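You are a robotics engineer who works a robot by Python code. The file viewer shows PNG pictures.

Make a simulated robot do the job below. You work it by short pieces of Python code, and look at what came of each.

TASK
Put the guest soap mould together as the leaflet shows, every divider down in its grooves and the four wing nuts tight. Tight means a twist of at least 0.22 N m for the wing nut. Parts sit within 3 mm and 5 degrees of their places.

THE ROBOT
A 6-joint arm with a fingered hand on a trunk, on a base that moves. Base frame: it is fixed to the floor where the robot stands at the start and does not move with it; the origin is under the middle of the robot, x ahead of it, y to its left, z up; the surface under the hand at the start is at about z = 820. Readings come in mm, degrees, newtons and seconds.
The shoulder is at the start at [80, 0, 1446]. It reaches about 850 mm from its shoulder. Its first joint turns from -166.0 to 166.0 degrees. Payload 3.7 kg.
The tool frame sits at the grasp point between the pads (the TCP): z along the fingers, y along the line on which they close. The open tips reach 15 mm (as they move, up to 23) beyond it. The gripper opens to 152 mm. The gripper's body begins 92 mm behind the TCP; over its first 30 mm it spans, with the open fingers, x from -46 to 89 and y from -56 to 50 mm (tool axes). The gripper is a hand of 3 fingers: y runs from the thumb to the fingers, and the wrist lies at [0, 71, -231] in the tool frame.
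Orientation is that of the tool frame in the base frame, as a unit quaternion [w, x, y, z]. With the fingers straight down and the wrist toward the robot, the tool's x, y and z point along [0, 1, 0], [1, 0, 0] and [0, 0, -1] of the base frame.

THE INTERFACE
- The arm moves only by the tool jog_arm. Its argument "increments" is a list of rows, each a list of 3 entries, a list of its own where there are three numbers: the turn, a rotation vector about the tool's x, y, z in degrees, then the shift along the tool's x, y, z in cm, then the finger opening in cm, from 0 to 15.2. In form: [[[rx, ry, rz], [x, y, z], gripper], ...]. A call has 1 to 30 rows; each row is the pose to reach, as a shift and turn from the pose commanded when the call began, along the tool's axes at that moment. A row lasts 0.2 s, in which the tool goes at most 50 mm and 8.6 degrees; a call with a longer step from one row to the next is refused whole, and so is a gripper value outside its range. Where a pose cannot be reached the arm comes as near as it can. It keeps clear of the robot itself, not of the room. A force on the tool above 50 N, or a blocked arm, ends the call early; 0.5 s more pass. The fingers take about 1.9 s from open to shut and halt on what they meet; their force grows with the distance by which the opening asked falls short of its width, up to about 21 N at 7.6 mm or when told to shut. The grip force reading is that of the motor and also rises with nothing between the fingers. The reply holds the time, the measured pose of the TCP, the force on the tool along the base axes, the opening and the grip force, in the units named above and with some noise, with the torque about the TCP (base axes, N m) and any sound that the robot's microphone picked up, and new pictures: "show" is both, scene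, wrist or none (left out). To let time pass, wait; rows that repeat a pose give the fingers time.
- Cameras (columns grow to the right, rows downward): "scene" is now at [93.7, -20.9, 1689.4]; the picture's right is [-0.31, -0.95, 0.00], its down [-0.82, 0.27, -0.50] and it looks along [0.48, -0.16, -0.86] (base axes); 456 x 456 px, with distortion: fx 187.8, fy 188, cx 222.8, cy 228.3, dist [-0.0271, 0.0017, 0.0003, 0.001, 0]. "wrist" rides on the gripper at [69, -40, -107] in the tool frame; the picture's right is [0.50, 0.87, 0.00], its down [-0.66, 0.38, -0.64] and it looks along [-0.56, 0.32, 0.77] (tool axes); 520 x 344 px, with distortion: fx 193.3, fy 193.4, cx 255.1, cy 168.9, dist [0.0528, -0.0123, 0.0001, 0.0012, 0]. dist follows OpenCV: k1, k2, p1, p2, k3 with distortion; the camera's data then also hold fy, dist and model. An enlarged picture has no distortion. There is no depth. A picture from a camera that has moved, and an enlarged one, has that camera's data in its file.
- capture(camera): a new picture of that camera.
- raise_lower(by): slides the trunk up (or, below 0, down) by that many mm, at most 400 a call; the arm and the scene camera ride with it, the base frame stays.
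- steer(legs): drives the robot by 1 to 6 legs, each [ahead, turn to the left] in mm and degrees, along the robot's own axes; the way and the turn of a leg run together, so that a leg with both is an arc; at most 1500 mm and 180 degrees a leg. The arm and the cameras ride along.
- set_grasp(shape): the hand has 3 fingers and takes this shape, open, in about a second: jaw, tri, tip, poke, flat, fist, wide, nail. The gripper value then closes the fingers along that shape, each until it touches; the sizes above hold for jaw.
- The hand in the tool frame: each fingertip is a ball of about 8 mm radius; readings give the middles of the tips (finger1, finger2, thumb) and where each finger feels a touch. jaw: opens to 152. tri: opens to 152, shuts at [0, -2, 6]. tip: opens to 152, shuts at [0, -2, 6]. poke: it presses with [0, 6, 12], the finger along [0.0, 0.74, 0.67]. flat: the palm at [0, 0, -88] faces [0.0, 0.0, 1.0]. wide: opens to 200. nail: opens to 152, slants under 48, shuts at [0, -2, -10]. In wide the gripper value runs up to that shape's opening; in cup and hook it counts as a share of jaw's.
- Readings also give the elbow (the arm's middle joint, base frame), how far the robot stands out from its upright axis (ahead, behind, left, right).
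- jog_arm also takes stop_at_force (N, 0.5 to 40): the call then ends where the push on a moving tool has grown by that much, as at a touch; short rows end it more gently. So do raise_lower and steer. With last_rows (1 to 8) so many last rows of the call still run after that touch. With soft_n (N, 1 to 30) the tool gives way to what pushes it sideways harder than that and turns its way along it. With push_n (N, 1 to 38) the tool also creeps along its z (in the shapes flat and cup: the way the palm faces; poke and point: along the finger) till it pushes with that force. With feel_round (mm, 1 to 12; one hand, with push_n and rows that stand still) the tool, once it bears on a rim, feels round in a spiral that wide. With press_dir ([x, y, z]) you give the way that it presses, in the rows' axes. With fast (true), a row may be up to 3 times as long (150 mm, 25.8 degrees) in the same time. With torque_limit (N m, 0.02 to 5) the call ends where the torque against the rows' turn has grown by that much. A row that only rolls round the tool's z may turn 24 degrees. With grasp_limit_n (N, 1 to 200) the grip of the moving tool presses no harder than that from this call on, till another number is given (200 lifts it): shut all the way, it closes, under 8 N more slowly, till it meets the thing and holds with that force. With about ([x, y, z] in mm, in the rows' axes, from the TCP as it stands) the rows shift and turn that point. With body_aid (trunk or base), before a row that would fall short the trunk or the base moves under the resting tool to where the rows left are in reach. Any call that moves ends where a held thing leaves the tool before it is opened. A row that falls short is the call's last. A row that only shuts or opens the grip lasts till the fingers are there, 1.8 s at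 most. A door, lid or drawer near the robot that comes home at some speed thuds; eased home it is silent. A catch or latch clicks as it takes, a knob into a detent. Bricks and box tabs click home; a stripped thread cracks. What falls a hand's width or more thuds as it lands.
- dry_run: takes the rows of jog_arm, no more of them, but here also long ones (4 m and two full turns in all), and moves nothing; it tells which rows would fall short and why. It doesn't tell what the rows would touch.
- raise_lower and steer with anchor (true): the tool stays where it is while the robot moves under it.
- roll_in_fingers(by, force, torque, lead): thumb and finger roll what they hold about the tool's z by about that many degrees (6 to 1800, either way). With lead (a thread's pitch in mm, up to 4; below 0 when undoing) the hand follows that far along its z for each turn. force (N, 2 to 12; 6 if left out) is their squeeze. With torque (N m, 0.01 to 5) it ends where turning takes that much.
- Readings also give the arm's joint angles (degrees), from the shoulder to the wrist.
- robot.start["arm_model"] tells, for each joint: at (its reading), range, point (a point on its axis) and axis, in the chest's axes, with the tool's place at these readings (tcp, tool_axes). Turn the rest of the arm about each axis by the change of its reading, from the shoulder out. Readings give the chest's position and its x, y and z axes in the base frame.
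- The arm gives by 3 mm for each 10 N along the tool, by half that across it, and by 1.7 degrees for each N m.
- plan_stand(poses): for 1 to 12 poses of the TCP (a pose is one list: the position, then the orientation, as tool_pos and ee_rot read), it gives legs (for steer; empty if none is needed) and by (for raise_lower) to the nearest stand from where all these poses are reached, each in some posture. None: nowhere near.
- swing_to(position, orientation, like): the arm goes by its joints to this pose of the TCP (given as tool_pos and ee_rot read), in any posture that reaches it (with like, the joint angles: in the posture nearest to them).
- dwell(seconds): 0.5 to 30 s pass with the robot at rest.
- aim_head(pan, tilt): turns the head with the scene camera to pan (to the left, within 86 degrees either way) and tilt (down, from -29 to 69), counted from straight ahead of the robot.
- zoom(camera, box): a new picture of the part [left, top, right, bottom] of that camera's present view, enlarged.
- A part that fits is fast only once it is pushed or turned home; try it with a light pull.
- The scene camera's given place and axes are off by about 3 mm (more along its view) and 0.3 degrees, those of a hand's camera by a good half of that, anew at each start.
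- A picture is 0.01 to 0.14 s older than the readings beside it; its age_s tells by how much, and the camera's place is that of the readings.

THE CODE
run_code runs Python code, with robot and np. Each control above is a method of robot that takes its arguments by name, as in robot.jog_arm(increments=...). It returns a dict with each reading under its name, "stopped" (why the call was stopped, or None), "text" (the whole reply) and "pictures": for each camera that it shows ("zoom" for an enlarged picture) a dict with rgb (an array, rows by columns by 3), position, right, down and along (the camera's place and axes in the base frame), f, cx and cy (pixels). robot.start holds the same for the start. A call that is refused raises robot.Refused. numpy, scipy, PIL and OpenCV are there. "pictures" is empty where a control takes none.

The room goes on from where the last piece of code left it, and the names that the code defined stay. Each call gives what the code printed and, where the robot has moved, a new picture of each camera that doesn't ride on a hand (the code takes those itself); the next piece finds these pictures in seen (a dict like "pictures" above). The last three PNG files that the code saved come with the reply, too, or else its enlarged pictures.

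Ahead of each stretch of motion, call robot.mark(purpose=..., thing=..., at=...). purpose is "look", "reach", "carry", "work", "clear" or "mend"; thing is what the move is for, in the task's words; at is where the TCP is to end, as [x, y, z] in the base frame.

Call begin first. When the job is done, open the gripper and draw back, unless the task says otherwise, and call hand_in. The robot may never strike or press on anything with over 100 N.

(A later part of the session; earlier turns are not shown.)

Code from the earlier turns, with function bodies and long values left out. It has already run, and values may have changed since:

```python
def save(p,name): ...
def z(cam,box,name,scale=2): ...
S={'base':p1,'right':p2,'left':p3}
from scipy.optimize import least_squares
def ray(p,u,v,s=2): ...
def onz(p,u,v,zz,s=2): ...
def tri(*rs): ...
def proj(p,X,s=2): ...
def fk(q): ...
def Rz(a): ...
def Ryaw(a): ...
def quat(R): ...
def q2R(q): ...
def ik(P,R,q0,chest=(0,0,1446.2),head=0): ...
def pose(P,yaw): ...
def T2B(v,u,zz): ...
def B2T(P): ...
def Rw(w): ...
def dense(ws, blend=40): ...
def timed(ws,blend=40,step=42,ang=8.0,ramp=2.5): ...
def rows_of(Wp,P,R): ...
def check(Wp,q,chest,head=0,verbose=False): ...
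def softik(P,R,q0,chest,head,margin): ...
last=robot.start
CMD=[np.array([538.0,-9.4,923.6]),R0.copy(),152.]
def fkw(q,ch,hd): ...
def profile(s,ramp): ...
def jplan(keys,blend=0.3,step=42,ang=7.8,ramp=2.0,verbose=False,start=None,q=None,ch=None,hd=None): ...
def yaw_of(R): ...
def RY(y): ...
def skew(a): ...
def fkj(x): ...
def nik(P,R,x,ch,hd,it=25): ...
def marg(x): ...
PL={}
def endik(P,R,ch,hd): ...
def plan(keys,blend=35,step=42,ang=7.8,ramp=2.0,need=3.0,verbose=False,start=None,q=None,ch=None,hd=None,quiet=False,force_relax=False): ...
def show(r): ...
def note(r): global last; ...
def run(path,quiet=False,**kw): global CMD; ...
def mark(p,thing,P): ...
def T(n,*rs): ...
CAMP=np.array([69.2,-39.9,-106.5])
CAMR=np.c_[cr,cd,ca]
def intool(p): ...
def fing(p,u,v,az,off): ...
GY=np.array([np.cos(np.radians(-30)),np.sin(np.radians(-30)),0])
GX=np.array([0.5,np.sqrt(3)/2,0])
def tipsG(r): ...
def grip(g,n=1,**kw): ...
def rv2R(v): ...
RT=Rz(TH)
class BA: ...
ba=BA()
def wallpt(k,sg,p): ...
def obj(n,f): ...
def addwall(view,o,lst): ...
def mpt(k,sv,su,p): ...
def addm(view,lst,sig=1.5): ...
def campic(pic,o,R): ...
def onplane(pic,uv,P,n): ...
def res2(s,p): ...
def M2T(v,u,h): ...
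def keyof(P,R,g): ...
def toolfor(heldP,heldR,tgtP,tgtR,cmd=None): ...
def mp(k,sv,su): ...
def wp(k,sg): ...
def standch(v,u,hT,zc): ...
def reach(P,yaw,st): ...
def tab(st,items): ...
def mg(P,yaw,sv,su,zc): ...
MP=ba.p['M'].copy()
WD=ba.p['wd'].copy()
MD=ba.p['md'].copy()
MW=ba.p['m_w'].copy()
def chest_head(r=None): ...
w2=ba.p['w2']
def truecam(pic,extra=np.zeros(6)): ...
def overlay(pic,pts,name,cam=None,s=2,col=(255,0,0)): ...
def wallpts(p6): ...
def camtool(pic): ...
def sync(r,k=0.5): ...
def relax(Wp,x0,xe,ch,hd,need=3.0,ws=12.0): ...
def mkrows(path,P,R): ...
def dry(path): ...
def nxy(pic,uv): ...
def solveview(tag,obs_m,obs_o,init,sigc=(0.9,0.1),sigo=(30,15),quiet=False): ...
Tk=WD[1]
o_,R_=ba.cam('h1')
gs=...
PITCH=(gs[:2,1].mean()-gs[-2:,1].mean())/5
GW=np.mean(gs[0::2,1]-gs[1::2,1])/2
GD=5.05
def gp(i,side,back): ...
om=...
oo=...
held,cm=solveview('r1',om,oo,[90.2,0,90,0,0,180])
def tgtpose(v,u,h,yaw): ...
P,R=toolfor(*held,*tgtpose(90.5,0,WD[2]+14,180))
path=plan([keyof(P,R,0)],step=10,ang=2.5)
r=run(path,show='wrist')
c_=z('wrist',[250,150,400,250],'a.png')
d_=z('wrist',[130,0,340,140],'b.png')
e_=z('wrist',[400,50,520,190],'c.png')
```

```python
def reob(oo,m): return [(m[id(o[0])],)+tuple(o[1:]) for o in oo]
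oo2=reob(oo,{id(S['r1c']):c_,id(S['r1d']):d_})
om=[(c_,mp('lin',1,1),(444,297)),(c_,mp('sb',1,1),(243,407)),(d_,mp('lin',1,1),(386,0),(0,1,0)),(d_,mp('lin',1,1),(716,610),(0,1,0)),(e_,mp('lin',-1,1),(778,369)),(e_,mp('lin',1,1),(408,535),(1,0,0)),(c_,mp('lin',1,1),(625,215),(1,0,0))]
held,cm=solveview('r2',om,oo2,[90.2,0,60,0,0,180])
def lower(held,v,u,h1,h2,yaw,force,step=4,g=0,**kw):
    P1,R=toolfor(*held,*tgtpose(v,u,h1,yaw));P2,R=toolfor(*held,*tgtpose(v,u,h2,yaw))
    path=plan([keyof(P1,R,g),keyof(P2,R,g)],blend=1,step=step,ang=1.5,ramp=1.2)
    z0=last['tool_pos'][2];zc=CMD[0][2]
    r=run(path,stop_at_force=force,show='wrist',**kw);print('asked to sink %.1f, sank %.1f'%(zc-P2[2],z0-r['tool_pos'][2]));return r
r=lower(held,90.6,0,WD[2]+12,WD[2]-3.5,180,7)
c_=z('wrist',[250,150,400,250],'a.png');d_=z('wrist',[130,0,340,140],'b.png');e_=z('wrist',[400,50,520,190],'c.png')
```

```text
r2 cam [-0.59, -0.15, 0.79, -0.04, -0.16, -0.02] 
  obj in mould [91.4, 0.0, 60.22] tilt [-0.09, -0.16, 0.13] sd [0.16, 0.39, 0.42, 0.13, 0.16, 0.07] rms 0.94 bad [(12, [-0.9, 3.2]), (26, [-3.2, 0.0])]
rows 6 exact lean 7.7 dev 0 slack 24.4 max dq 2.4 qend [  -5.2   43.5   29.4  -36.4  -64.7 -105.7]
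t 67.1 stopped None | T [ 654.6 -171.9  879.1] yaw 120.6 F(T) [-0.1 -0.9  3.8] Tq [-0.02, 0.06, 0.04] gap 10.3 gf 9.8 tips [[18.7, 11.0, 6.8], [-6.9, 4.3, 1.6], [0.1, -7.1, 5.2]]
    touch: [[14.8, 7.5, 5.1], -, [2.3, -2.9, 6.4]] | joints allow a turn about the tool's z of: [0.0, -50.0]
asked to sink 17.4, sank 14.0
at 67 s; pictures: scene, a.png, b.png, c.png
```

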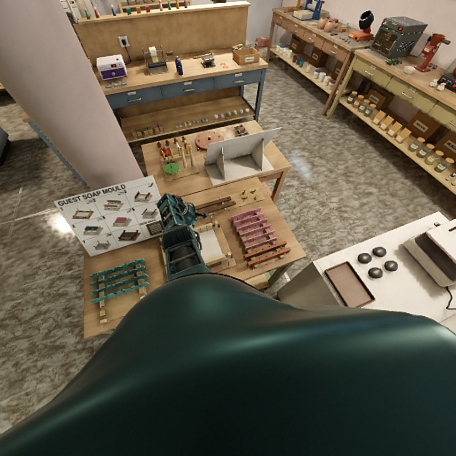

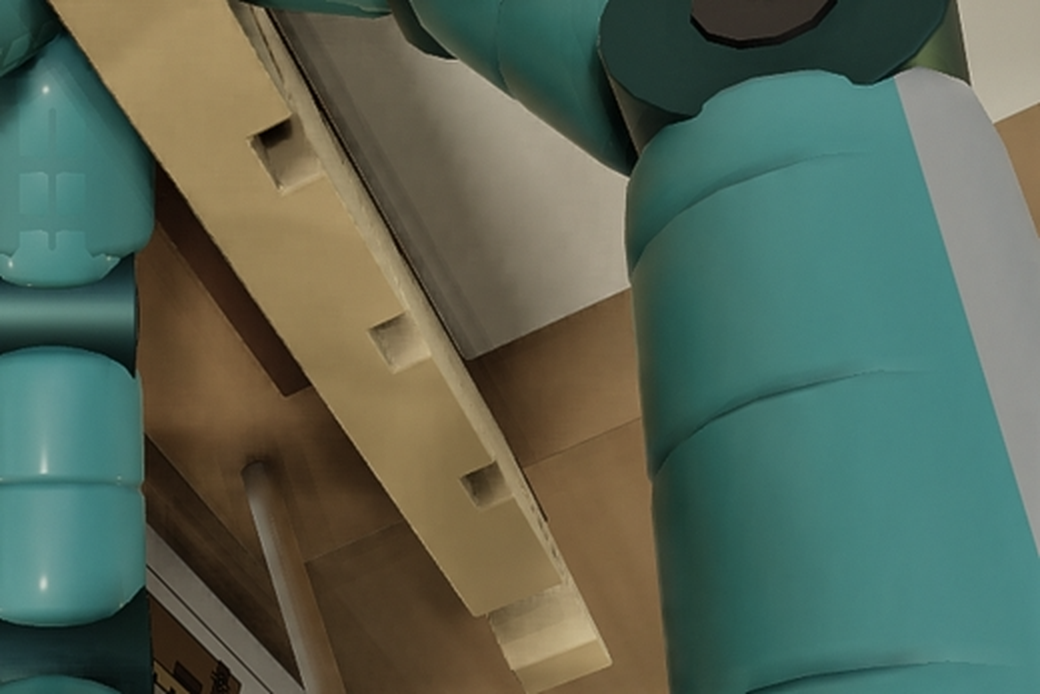

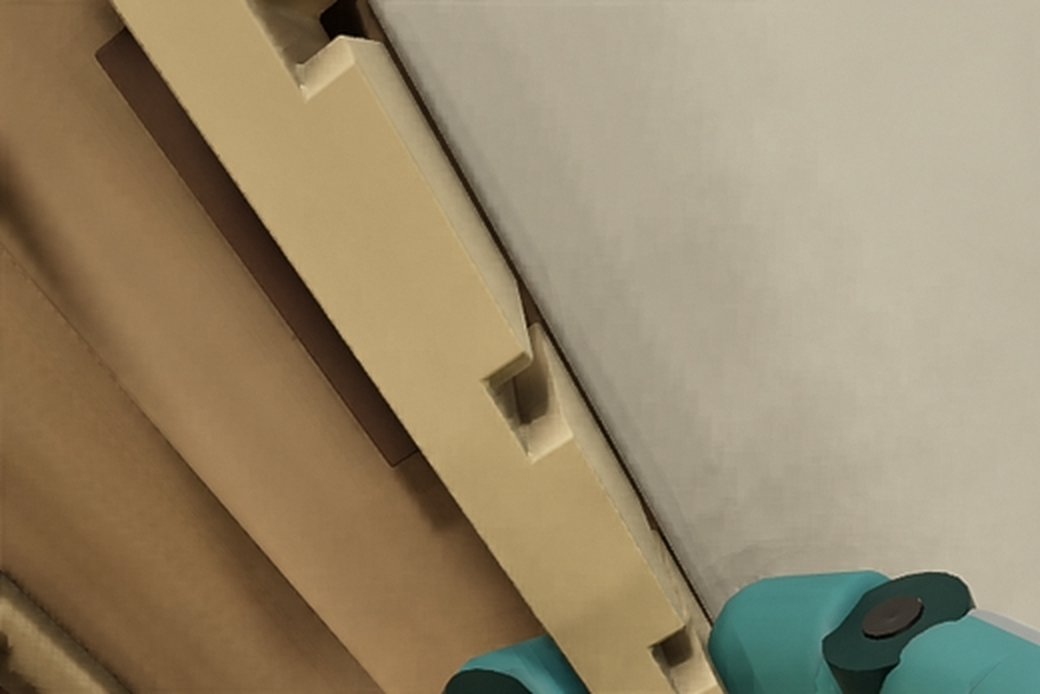

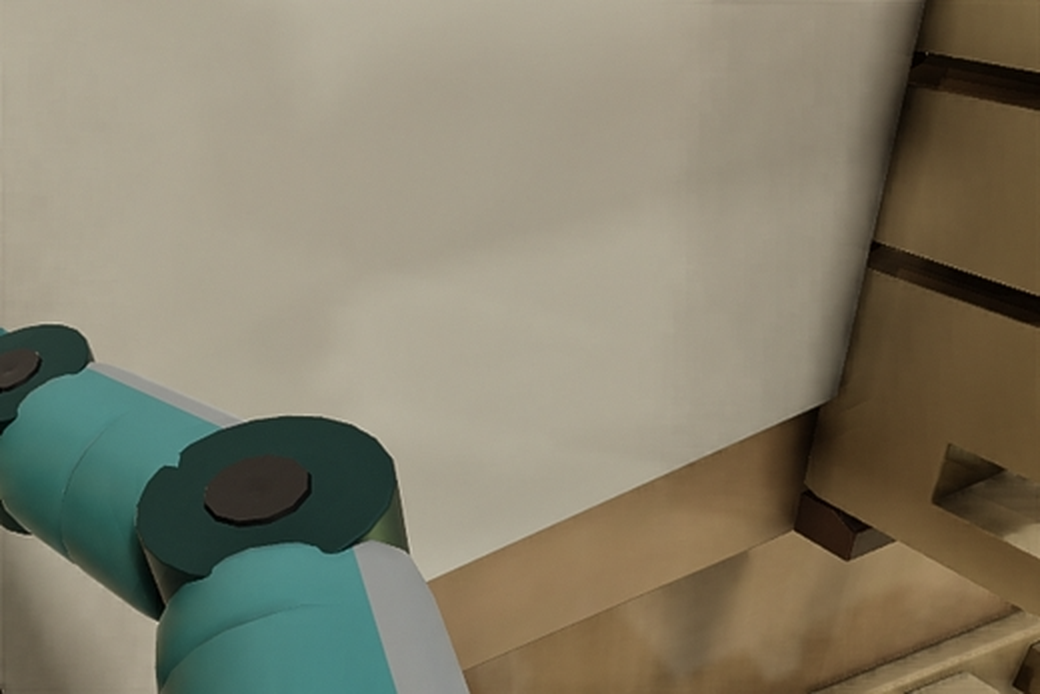

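```python
oo3=[(c_,o[1],(o[2][0],o[2][1]+2))+tuple(o[3:]) if o[0] is S['r1c'] else (d_,)+tuple(o[1:]) for o in oo]
om=[(c_,mp('lin',1,1),(469,359)),(c_,mp('sb',1,1),(256,472)),(d_,mp('lin',1,1),(371,0),(0,1,0)),(d_,mp('lin',1,1),(711,618),(0,1,0)),(e_,mp('lin',-1,1),(837,396)),(e_,mp('lin',1,1),(427,581),(1,0,0)),(c_,mp('lin',1,1),(628,289),(1,0,0))]
held,cm=solveview('r3',om,oo3,[90.2,0,46,0,0,180])
S['right2']=z('scene',[222,198,298,274],'a.png')
```

```text
r3 cam [-1.86, -0.12, -0.1, 0.02, -0.07, 0.07] 
  obj in mould [90.9, 0.76, 45.19] tilt [0.15, 0.35, 0.06] sd [0.14, 0.35, 0.36, 0.13, 0.16, 0.06] rms 0.96 bad [(12, [-0.8, 3.5]), (26, [-3.3, 0.0])]
at 67 s; pictures: a.png
```

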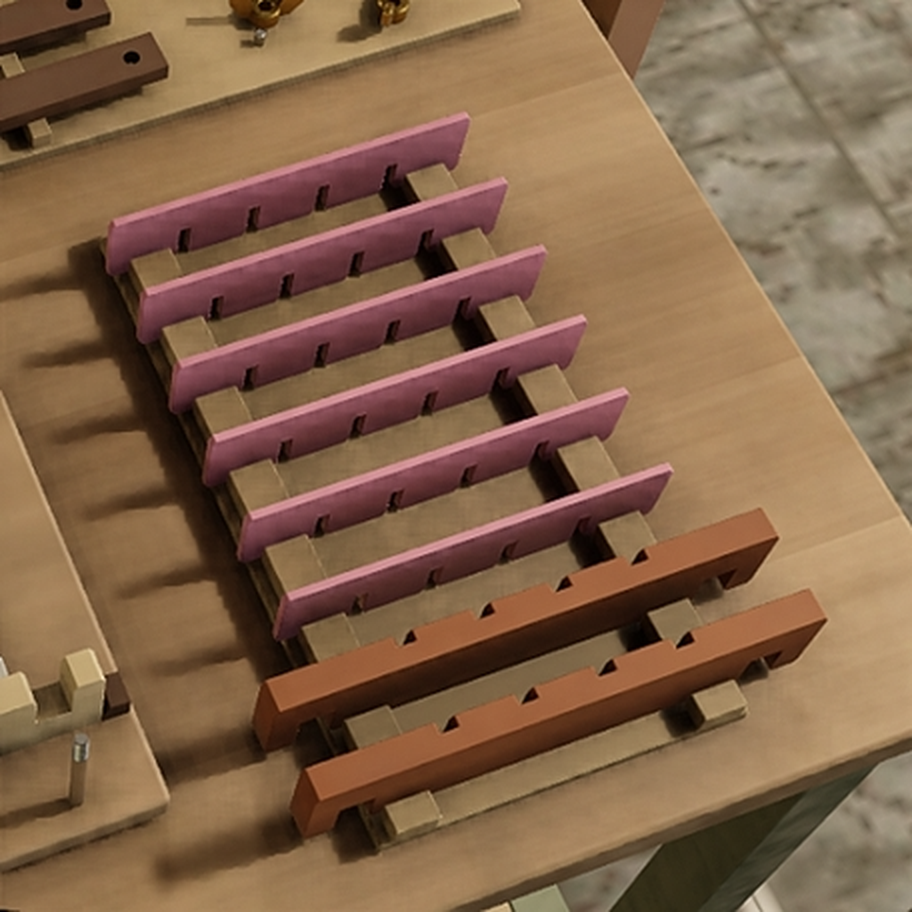

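```python
MS=ba.p['m_s'].copy()
def scenecam(pic):
    o=RT.T@np.array(pic['position']);R=RT.T@np.c_[pic['right'],pic['down'],pic['along']];U,_,Vt=np.linalg.svd(R);R=U@Vt
    return campic(pic,o+R@MS[:3],R@rv2R(MS[3:]))
R2=scenecam(S['right2']);R1=scenecam(S['right'])
for n,l2,l1 in [('end2',[(267,680),(277,712),(761,508),(779,539)],[(293,609),(304,637),(777,506),(793,534)]),('end1',[(305,769),(317,803),(809,589),(828,620)],[(326,690),(338,720),(821,584),(838,614)])]:
    A=np.array([onz(R2,*p,872.8) for p in l2]);Bq=np.array([onz(R1,*p,872.8) for p in l1]);print(n,A[:,:2].T,A.mean(0),Bq.mean(0))
print('pink',np.array([onz(R2,*p,866) for p in [(113,222),(468,115),(289,595),(671,467)]]))
print('check stud',onz(R2,80,741,MP[2]+MD[5]),M2T(-MD[3],-MD[4],MD[5]))
```

```text
end2 [[ 440.   426.5  440.8  426. ]
 [-376.2 -374.6 -594.4 -594.3]] [ 433.3 -484.9  872.8] [ 434.  -484.9  872.8]
end1 [[ 401.7  387.8  402.5  388.2]
 [-375.5 -374.4 -594.5 -594.8]] [ 395.  -484.8  872.8] [ 396.  -484.8  872.8]
pink [[ 664.3 -399.   866. ]
 [ 664.2 -571.8  866. ]
 [ 472.9 -400.5  866. ]
 [ 472.5 -572.3  866. ]]
check stud [ 430.1 -293.6  905.5] [ 430.6 -294.6  905.5]
at 67 s; pictures: none, as the robot has not moved
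```

```python
def release(g,wait=1):
    r=note(robot.jog_arm(increments=[[[0,0,0],[0,0,0],g/10]]*wait));CMD[2]=g;show(r);return r
mark('clear','long wall',CMD[0]+[0,0,70])
r=release(30)
mark('reach','end wall',T2B(428,-485,870))
path=plan([keyof(CMD[0]+[0,0,20],CMD[1],30),(T2B(640,-180,955),118,30),(T2B(428,-485,950),60,28),(T2B(428,-485,900),60,28)],blend=[8,40,35])
if dry(path):
    r=run(path,show='wrist');sync(r);F=r['pictures']['wrist'];save(F,'a.png')
    c_=z('wrist',[50,30,230,150],'b.png');d_=z('wrist',[280,30,460,150],'c.png')
```

```text
t 69.4 stopped None | T [ 655.1 -171.8  878.8] yaw 120.6 F(T) [ 0.5 -0.2  0.2] Tq [0.03, 0.01, 0.0] gap 32.8 gf 0.1 tips [[22.9, 13.6, 5.6], [-20.0, 11.0, 5.6], [0.5, -23.8, 6.3]]
    mean force: [-0.22, -0.01, 0.45] | joints allow a turn about the tool's z of: [0.0, -50.0]
rows 14 exact lean 7.7 dev 0 slack 15.7 max dq 18.5 qend [  39.2   20.5   75.6  -39.2  -87.7 -102.3]
t 72.7 stopped None | T [ 429.5 -484.4  900.2] yaw 60.1 F(T) [-0.7  0.4 -0.4] Tq [-0.02, 0.01, -0.02] gap 28.0 gf 0.1 tips [[19.5, 11.8, 5.6], [-18.7, 10.9, 6.2], [-0.4, -22.3, 6.2]]
    joints allow a turn about the tool's z of: [60.0, -60.0]
sync [array([ 429.5, -484.4,  900.2]), array([ 431.6, -484.2,  901. ])] err [2.5 0.7 0.6] [-0.14, -0.23, 0.09]
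at 73 s; pictures: scene, a.png, b.png, c.png
```

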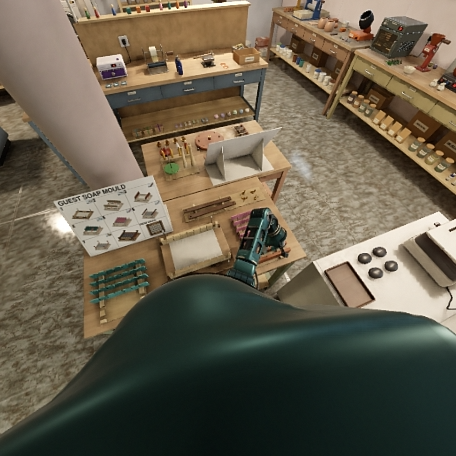

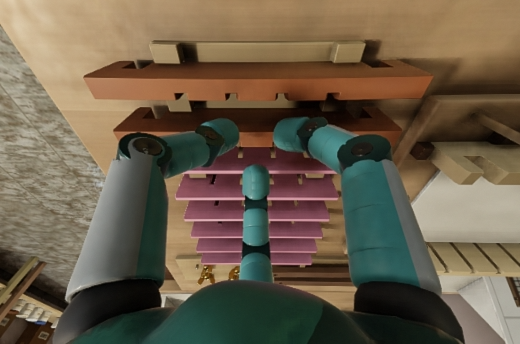

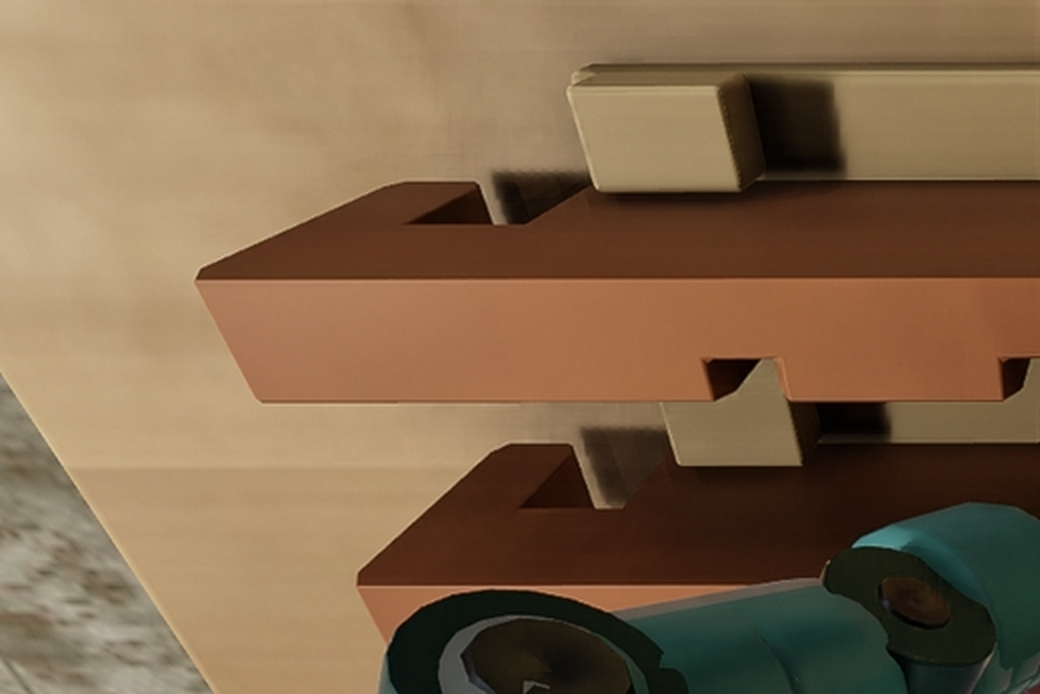

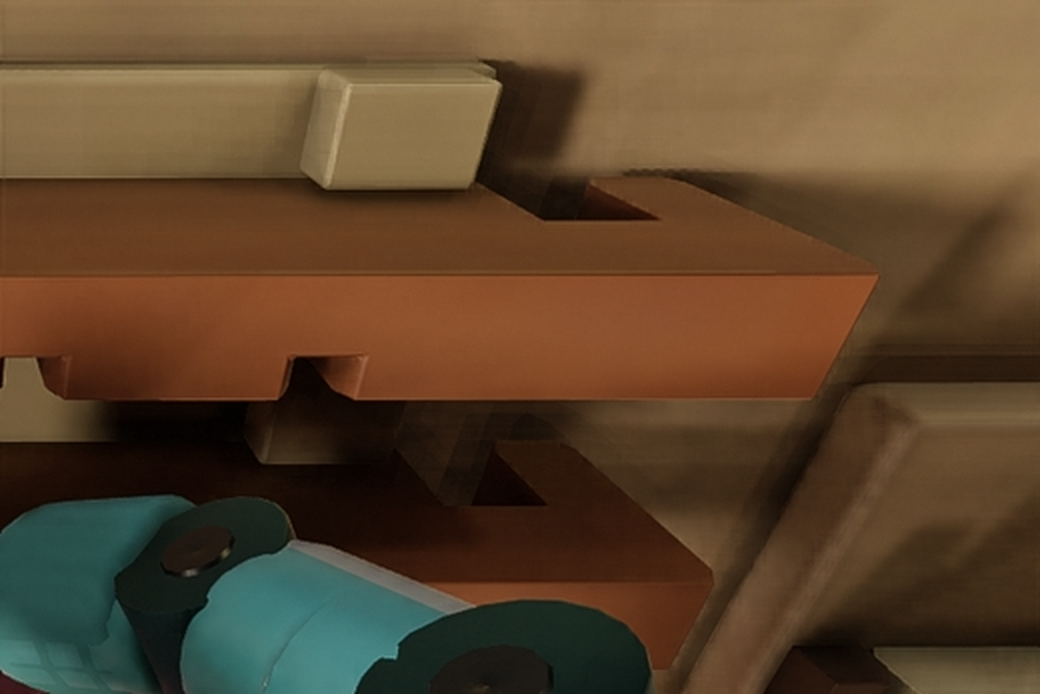

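```python
S['e1c'],S['e1d']=c_,d_
c,d=truecam(c_),truecam(d_);print(c['position'])
for zz in (872.8,):
    print('end1 top',np.array([onz(c,195,280,zz),onz(c,260,402,zz),onz(d,879,275,zz),onz(d,813,398,zz)]))
    print('end1 grooves',np.array([onz(c,702,358,zz),onz(c,778,357,zz),onz(c,997,357,zz),onz(d,68,356,zz),onz(d,289,355,zz),onz(d,367,354,zz)]))
    print('end2 top',np.array([onz(c,357,586,zz),onz(d,714,583,zz)]))
v1=onz(c,195,280,872.8)[0];v2=onz(c,357,586,872.8)[0]
EVT=np.array([1.,0,0])
for n,p,uv,vv in [('notch',c,(404,224),v1),('notch',c,(528,224),v1),('notch',d,(541,219),v1),('notch',d,(660,219),v1),('bot',c,(400,182),v1),('bot',c,(476,182),v1),('bot',d,(683,178),v1),('bot',d,(590,178),v1),('n2',c,(519,508),v2),('n2',c,(622,508),v2),('n2',d,(445,505),v2),('n2',d,(547,505),v2),('b2',c,(512,444),v2),('b2',c,(571,444),v2),('b2',d,(560,441),v2),('b2',d,(495,441),v2)]:
    print(n,onplane(p,uv,np.array([vv,0,0]),EVT))
```

```text
[ 352.5 -484.  1005.7]
end1 top [[ 390.5 -592.7  872.8]
 [ 404.1 -592.6  872.8]
 [ 389.3 -373.9  872.8]
 [ 402.9 -373.8  872.8]]
end1 grooves [[ 398.8 -538.9  872.8]
 [ 398.6 -530.1  872.8]
 [ 398.6 -504.9  872.8]
 [ 398.4 -461.7  872.8]
 [ 398.2 -436.4  872.8]
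 [ 398.  -427.5  872.8]]
end2 top [[ 428.7 -592.5  872.8]
 [ 427.4 -373.6  872.8]]
notch [ 390.5 -581.9  849.1]
notch [ 390.5 -566.3  848.9]
notch [ 390.5 -398.   844.7]
notch [ 390.5 -382.5  844.5]
bot [ 390.5 -594.2  826.5]
bot [ 390.5 -583.5  826.4]
bot [ 390.5 -367.2  821.4]
bot [ 390.5 -380.7  821.6]
n2 [ 428.7 -581.2  849.9]
n2 [ 428.7 -566.   849.8]
n2 [ 428.7 -399.   847.7]
n2 [ 428.7 -383.8  847.6]
b2 [ 428.7 -592.5  826.9]
b2 [ 428.7 -582.9  826.8]
b2 [ 428.7 -371.1  824.1]
b2 [ 428.7 -381.8  824.2]
at 73 s; pictures: none, as the robot has not moved
```

```python
def toolcam(pic): return campic(pic,CAMP+CAMR@MW[:3],CAMR@rv2R(MW[3:]))
q=toolcam(S['h3c'])
for zt in (-3,-1.6,0):
    A=[onz(q,*p,zt) for p in [(288,71),(391,70),(681,70),(783,70),(520,163),(520,393),(520,490)]]
    A=np.array(A);print(zt,'pitch %.2f'%((A[2]+A[3]-A[0]-A[1])@GX/2),'gx mid %.2f'%(A[:4].mean(0)@GX),'gy',A[4:]@GY)
q=toolcam(S['h4c'])
for zt in (-4,-2.5,-1):
    A=np.array([onz(q,*p,zt) for p in [(292,100),(388,100),(682,100),(781,100),(520,190),(520,428),(520,517)]]);print(zt,'pitch %.2f'%((A[2]+A[3]-A[0]-A[1])@GX/2),'gy',A[4:]@GY)
```

```text
-3 pitch 33.60 gx mid 1.73 gy [ 28.2   2.4 -10.9]
-1.6 pitch 34.06 gx mid 1.76 gy [ 27.5   1.4 -12.2]
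0 pitch 34.59 gx mid 1.78 gy [ 26.8   0.2 -13.6]
-4 pitch 33.73 gy [ 26.1  -1.4 -14.1]
-2.5 pitch 34.23 gy [ 25.3  -2.6 -15.5]
-1 pitch 34.73 gy [ 24.5  -3.8 -16.8]
at 73 s; pictures: none, as the robot has not moved
```

```python
def relG(pic,uv,ztop):
    """point on a level plane, in the grasp axes (gx,gy) about the TCP, from the camera's own mounting"""
    q=truecam(pic);X=onz(q,*uv,ztop);Rc=np.c_[q['right'],q['down'],q['along']];Rt=Rc@(CAMR@rv2R(MW[3:])).T
    tcp=q['position']-Rt@(CAMP+CAMR@MW[:3]);return X-tcp,X,tcp
A=[relG(c_,(357,586),872.8),relG(d_,(714,583),872.8)];print(A)
rel=(A[0][0]+A[1][0])/2+[6.67,0,0];print(rel)
Tn=B2T(CMD[0]);goal=Tn+[rel[0]-5.7,rel[1],0];goal[2]=Tn[2]+rel[2]-1.8;print(goal)
path=plan([(T2B(goal[0],goal[1],goal[2]+18),59.9,28),(T2B(*goal),59.9,28)],blend=4,step=10,ramp=1.5)
r=run(path,stop_at_force=5)
def close(shift=(0,0,0),n=9,**kw):
    P=CMD[0]+T2B(*shift)
    path=[(CMD[0]+(P-CMD[0])*min(1,(i+1)/3),CMD[1].copy(),0.) for i in range(n)]
    PL['slack']=0;r=run(path,show='wrist',**kw);print(tipsG(r).tolist());return r
if not r['stopped']:
    r=close((-2,0,0),n=11);save(r['pictures']['wrist'],'a.png')
```

```text
[(array([  -2.9, -108.3,  -28.2]), array([ 428.7, -592.5,  872.8]), array([ 431.6, -484.2,  901. ])), (array([ -4.1, 110.5, -28.2]), array([ 427.4, -373.6,  872.8]), array([ 431.6, -484.2,  901. ]))]
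[  3.2   1.1 -28.2]
[ 426.7 -483.5  870.3]
rows 5 exact lean 0.1 dev 0 slack 24.7 max dq 2.1 qend [ 39.1  20.7  68.9 -39.5 -82.8 -98. ]
t 74.5 stopped None | T [ 427.1 -483.5  870.8] yaw 60.1 F(T) [0.2 1.  0.5] Tq [-0.01, 0.01, 0.01] gap 28.2 gf 0.1 tips [[19.5, 11.8, 5.6], [-18.7, 10.9, 6.2], [-0.4, -22.3, 6.2]]
    joints allow a turn about the tool's z of: [90.0, -60.0]
t 77.6 stopped None | T [ 425.8 -483.1  869.6] yaw 60.1 F(T) [-0.4  0.6 -0.8] Tq [-0.02, -0.0, -0.02] gap 13.7 gf 10.1 tips [[6.5, 4.3, 5.5], [-18.7, 10.9, 6.2], [-0.1, -8.5, 2.7]]
    mean force: [-0.08, -0.04, -0.04] | touch: [[1.8, 4.7, 6.5], [-14.4, 7.0, 5.9], [-1.6, -4.0, 4.3]] | joints allow a turn about the tool's z of: [90.0, -60.0]
[[6.9739092362730855, 3.479165124598852, 5.5], [0.08967690125038175, -21.644675050769003, 6.2], [-7.411215932167728, 4.163397459621555, 2.7]]
at 78 s; pictures: scene, a.png
```

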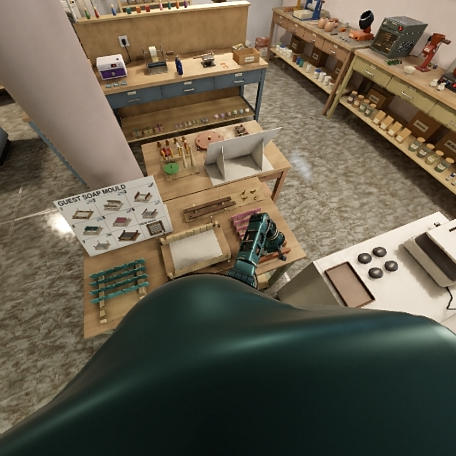

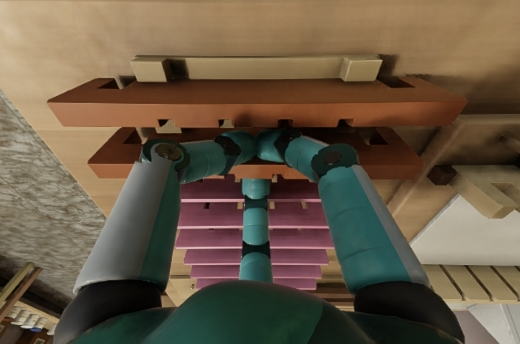

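```python
sync(r,0.4);Tn=B2T(CMD[0])
tg=M2T(0,-124.6-8,46.4+54)
mark('carry','end wall',T2B(tg[0],tg[1],882))
path=plan([(T2B(Tn[0],Tn[1],890),60,0),(T2B(Tn[0],Tn[1],970),60,0),(T2B(tg[0],tg[1],970),150.2,0),(T2B(*tg),150.2,0)],blend=[5,30,18],step=34,ramp=2.5)
if dry(path):
    r=run(path,show='wrist');sync(r);F=r['pictures']['wrist'];save(F,'a.png')
    c_=z('wrist',[50,70,230,190],'b.png');d_=z('wrist',[280,70,460,190],'c.png')
```

```text
sync [array([ 425.8, -483.1,  869.6]), array([ 427.6, -483.6,  871.2])] err [1.9 0.2 0.1] [0.1, 0.25, 0.22]
rows 17 exact lean 0.1 dev 0 slack 0.1 max dq 7.1 qend [  16.8   11.9   96.8   -7.7  -69.4 -168.7]
t 81.5 stopped None | T [ 554.3 -301.   938.3] yaw 150.4 F(T) [ 0.  -0.1 -1.1] Tq [-0.02, -0.0, 0.02] gap 13.7 gf 9.8 tips [[6.5, 4.3, 5.5], [-18.7, 10.9, 6.2], [-0.1, -8.5, 2.7]]
    touch: [[1.6, 4.9, 6.0], [-13.9, 8.1, 6.7], [-1.9, -4.3, 4.0]] | joints allow a turn about the tool's z of: [100.0, 0.0]
sync [array([ 554.3, -301. ,  938.3]), array([ 555.9, -299.9,  936.9])] err [-0.2  1.8 -0.8] [0.0, -0.09, 0.16]
at 82 s; pictures: scene, a.png, b.png, c.png
```

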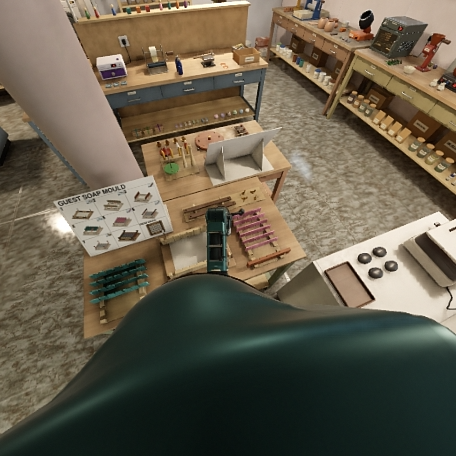

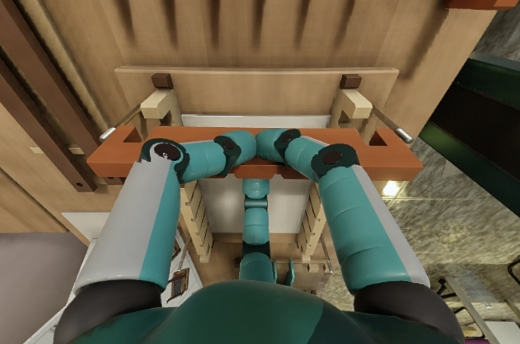

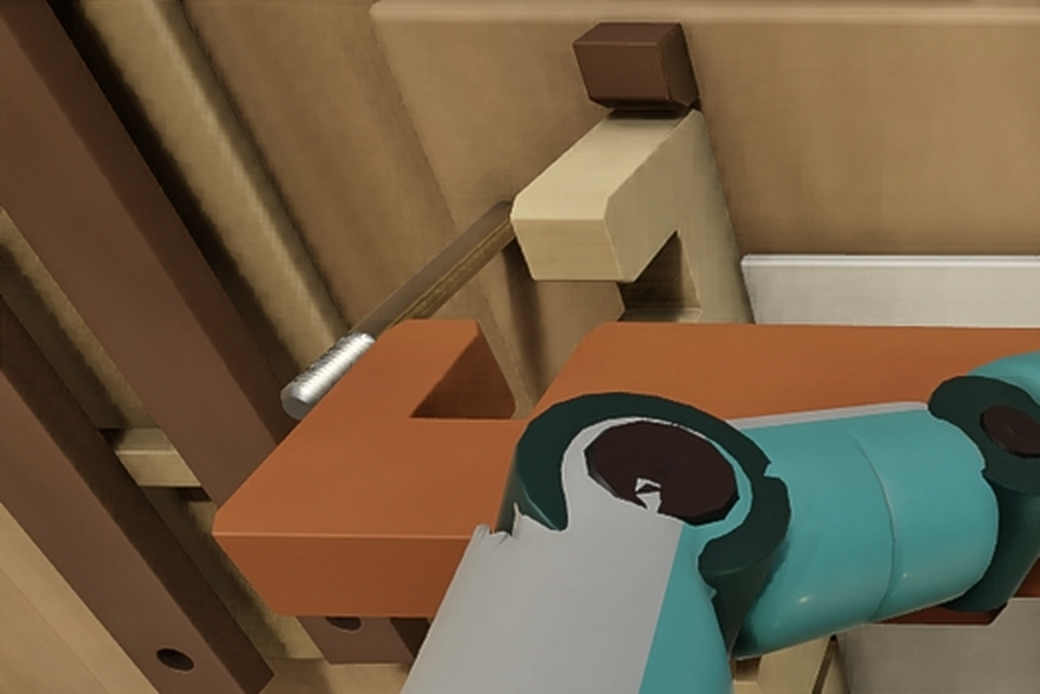

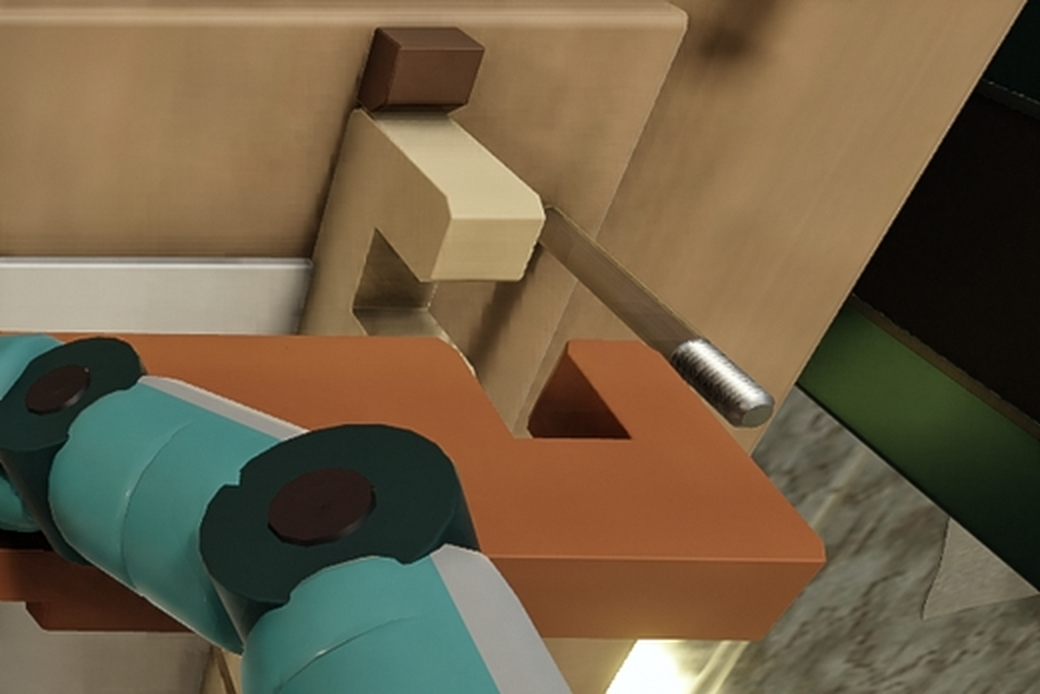

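```python
ED=dict(Le=108.7,ni=82.8,no=97.9,nd=23.0);H=WD[2]
def ep(k,sg,n=-1):
    E=ED;x=n*Tk/2
    return np.array({'t':(x,sg*E['Le'],0),'no':(x,sg*E['no'],-E['nd']),'ni':(x,sg*E['ni'],-E['nd']),'bo':(x,sg*(E['Le']+1.45),-H),'bi':(x,sg*(E['no']+1.35),-H),'bn':(x,sg*(E['ni']-2.4),-H)}[k])
def inM(pic,cm,uv,h):
    X=onz(campic(pic,*cm),*uv,MP[2]+h);return rv2R(MP[3:]).T@(X-MP[:3])
om=[(c_,mp('st',1,-1),(295,403)),(d_,mp('st',-1,-1),(757,413)),(c_,mp('lin',1,-1),(744,265)),(d_,mp('lin',-1,-1),(311,265))]
oo=[(c_,ep('t',-1),(215,535)),(c_,ep('t',-1,1),(275,615)),(c_,ep('no',-1),(411,418)),(c_,ep('bo',-1),(401,321)),(c_,ep('bi',-1),(476,321)),(c_,ep('bn',-1),(604,324)),
(d_,ep('t',1),(825,561)),(d_,ep('t',1,1),(762,638)),(d_,ep('no',1),(632,438)),(d_,ep('ni',1),(515,437)),(d_,ep('bo',1),(636,341)),(d_,ep('bi',1),(570,340)),(d_,ep('bn',1),(440,338))]
held,cm=solveview('e2',om,oo,[0,-124.6,100,0,0,90])
print(np.array([inM(c_,cm,p,H) for p in [(511,220),(607,220),(533,280),(626,280)]]+[inM(c_,cm,p,H-WD[6]) for p in [(677,230),(700,308)]]).T)
print(np.array([inM(d_,cm,p,H) for p in [(545,218),(451,219),(521,280),(429,280)]]+[inM(d_,cm,p,H-WD[6]) for p in [(375,228),(353,310)]]).T)
```

```text
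e2 cam [0.21, -0.16, -1.67, 0.09, 0.01, -0.02] 
  obj in mould [0.57, -122.56, 104.44] tilt [-3.5, 0.12, -0.5] sd [0.47, 0.2, 0.21, 0.21, 0.23, 0.17] rms 1.63 bad [(9, [4.4, -0.7]), (14, [3.1, -0.1]), (15, [-3.2, -0.1]), (16, [-3.7, 0.0])]
[[  96.8   82.7   96.9   82.8   83.7   83.6]
 [-142.9 -143.  -133.5 -133.6 -131.3 -117. ]
 [  46.4   46.4   46.4   46.4   22.8   22.8]]
[[ -96.5  -83.   -96.6  -82.8  -83.1  -83.6]
 [-144.1 -143.9 -134.5 -134.4 -132.5 -117.5]
 [  46.4   46.4   46.4   46.4   22.8   22.8]]
at 82 s; pictures: none, as the robot has not moved
```

```python
r=lower(held,0,-125.0,2*H+3,H-3,90.3,6,step=5)
F=r['pictures']['wrist'];save(F,'a.png')
c_=z('wrist',[50,70,230,190],'b.png');d_=z('wrist',[280,70,460,190],'c.png')
```

```text
rows 14 relaxed lean 3.5 dev 1 slack 0.0 max dq 1.4 qend [  19.3   11.8   83.7   -2.9  -57.2 -170.3]
t 84.2 stopped stopped in row 11: the force on the tool changed by as much as was asked; the commanded pose now lies on the row's line, as far along as the tool got | T [ 553.3 -303.9  899.8] yaw 150.4 F(T) [-1.4 -1.6  0.5] Tq [-0.02, 0.03, 0.04] gap 13.9 gf 10.4 tips [[6.1, 3.2, 5.1], [-18.7, 10.9, 6.2], [-0.1, -8.5, 2.7]]
    touch: [[0.7, 5.6, 6.9], [-13.5, 7.2, 5.6], [-2.0, -4.7, 3.8]] | joints allow a turn about the tool's z of: [130.0, 0.0] | stopped in row 11: the force on the tool changed by as much as was asked; the commanded pose now lies on the row's line, as far along as the tool got
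asked to sink 61.6, sank 38.5
at 84 s; pictures: scene, a.png, b.png, c.png
```

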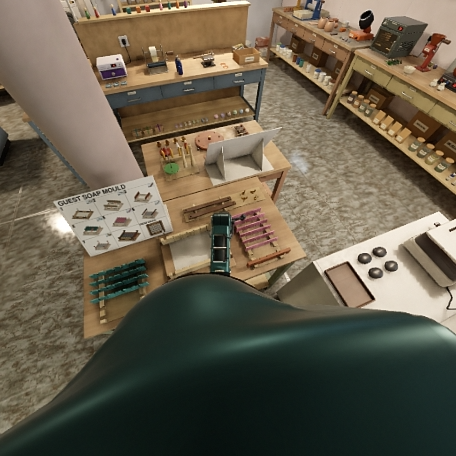

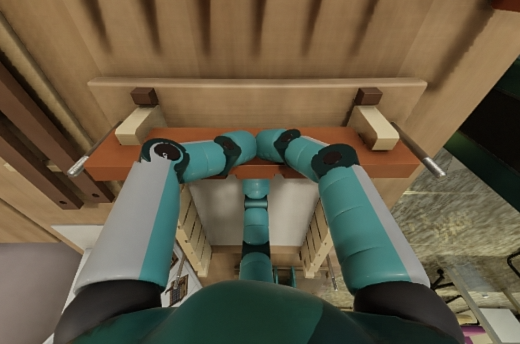

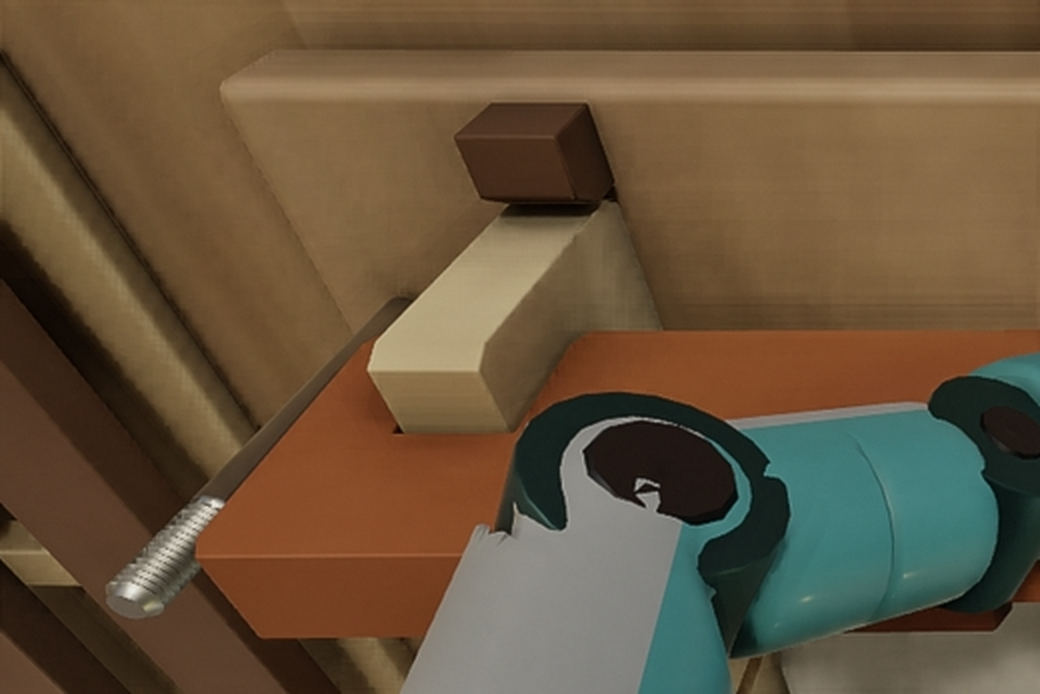

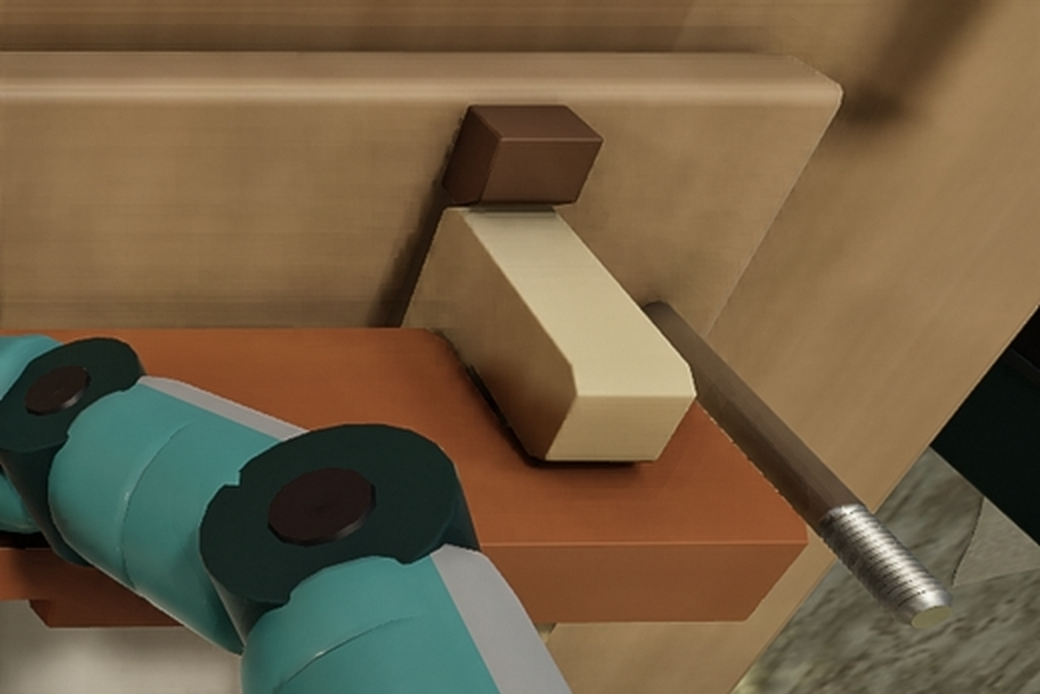

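```python
om=[(c_,mp('st',1,-1),(127,603)),(d_,mp('st',-1,-1),(930,616)),(c_,mp('e0',1,-1),(614,190)),(d_,mp('e0',-1,-1),(444,195))][:2]+[(c_,(MD[7],-158.0,0),(588,103),(0,1,0)),(d_,(-MD[7],-158.0,0),(470,105),(0,1,0)),(c_,(MD[8],-158.0,0),(491,103),(0,1,0)),(d_,(-MD[8],-158.0,0),(567,105),(0,1,0))]
oo=[(c_,ep('t',-1),(196,557)),(c_,ep('t',-1,1),(260,637)),(c_,ep('no',-1),(391,433)),(c_,ep('bn',-1),(585,332)),
(d_,ep('t',1),(807,542)),(d_,ep('t',1,1),(745,620)),(d_,ep('bn',1),(422,329))]
held,cm=solveview('e3',om,oo,[0,-124.6,66,0,0,90])
print(np.array([inM(c_,cm,p,H) for p in [(368,372),(480,372),(403,432),(507,432)]]).T)
print(np.array([inM(d_,cm,p,H) for p in [(696,395),(577,396),(656,460),(543,460)]]).T)
S['e3f']=z('wrist',[330,95,410,160],'a.png');S['e3g']=z('wrist',[100,95,180,160],'b.png');z('scene',[152,215,240,303],'c.png');
```

```text
e3 cam [-0.95, -2.58, -1.64, 0.03, -0.03, -0.08] 
  obj in mould [0.51, -126.64, 66.57] tilt [-0.58, -1.71, -0.52] sd [0.66, 0.17, 0.15, 0.29, 0.33, 0.29] rms 1.25 bad [(9, [5.7, -0.2])]
[[  97.6   83.9   97.5   84.2]
 [-143.3 -143.4 -134.3 -134.4]
 [  46.4   46.4   46.4   46.4]]
[[ -99.8  -85.5  -99.7  -85.3]
 [-141.  -140.8 -131.1 -131. ]
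 [  46.4   46.4   46.4   46.4]]
at 84 s; pictures: a.png, b.png, c.png
```

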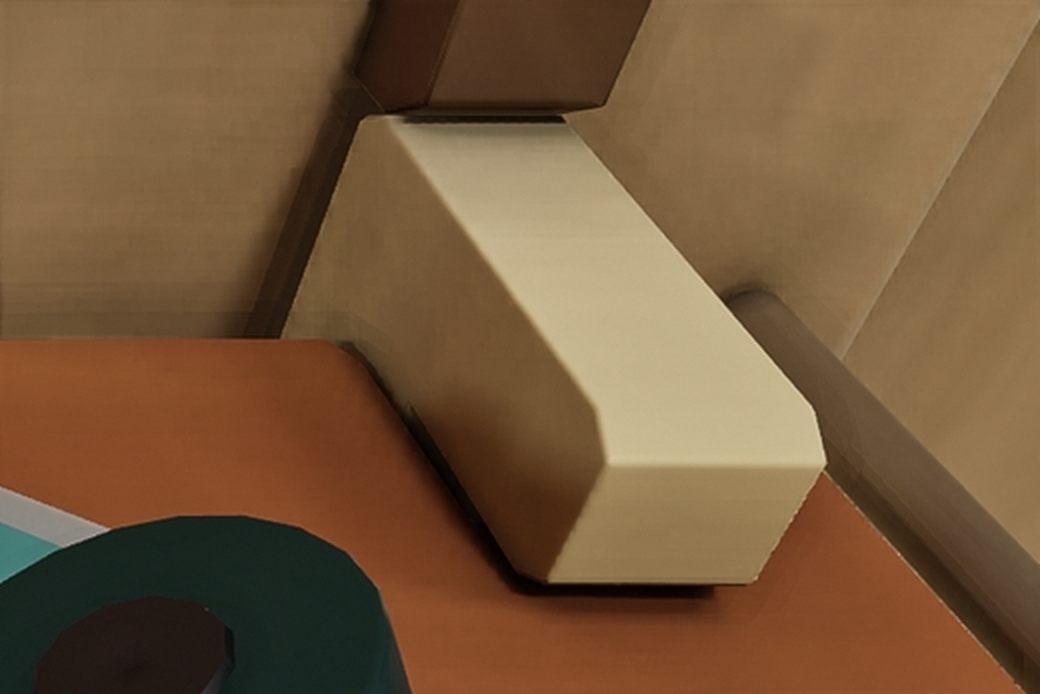

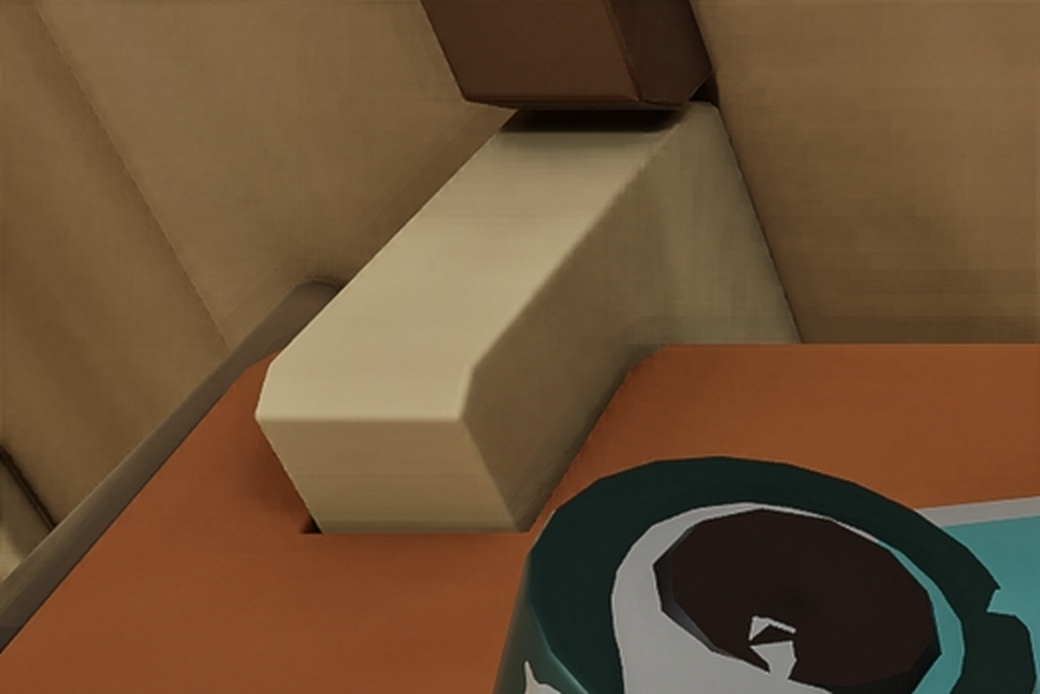

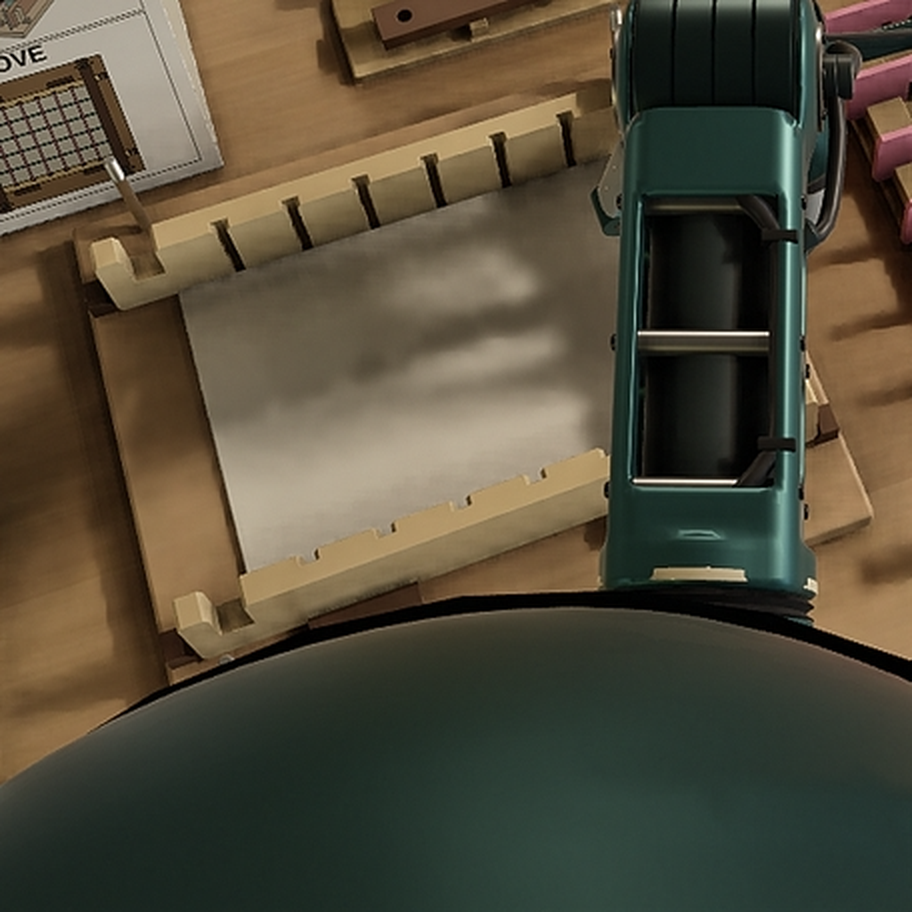

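```python
hP,hR=held
D=rv2R([0.3,1.9,0])
def moved(dv,du,dz,D=np.eye(3),about=None):
    about=B2T(CMD[0]) if about is None else about
    return RT@(about+np.array([dv,du,dz])+D@(B2T(CMD[0])-about)),RT@D@RT.T@CMD[1]
P1,R=moved(-1.0,-0.6,-1,D,hP);P2,R=moved(-1.0,-0.6,-23.5,D,hP)
path=plan([keyof(P1,R,0),keyof(P2,R,0)],blend=0.5,step=4,ang=1,ramp=1.2,need=0.5)
z0=last['tool_pos'][2]
r=run(path,stop_at_force=9,show='wrist');print(z0-r['tool_pos'][2])
F=r['pictures']['wrist'];save(F,'a.png')
c_=z('wrist',[30,70,210,190],'b.png');d_=z('wrist',[300,70,480,190],'c.png')
```

```text
rows 9 exact lean 3.8 dev 0 slack 1.8 max dq 0.8 qend [  19.    12.7   83.    -4.2  -59.  -169.3]
t 86.1 stopped stopped in row 7: the force on the tool changed by as much as was asked; the commanded pose now lies on the row's line, as far along as the tool got | T [ 551.2 -305.1  890.6] yaw 150.1 F(T) [-3.2 -0.2 -0.5] Tq [-0.01, -0.0, 0.08] gap 14.4 gf 10.1 tips [[6.1, 3.2, 5.1], [-18.7, 10.9, 6.2], [1.0, -8.9, 2.4]]
    touch: [[2.0, 3.3, 7.2], [-14.5, 7.6, 6.1], -] | joints allow a turn about the tool's z of: [150.0, 0.0] | stopped in row 7: the force on the tool changed by as much as was asked; the commanded pose now lies on the row's line, as far along as the tool got
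9.199999999999932
at 86 s; pictures: scene, a.png, b.png, c.png
```

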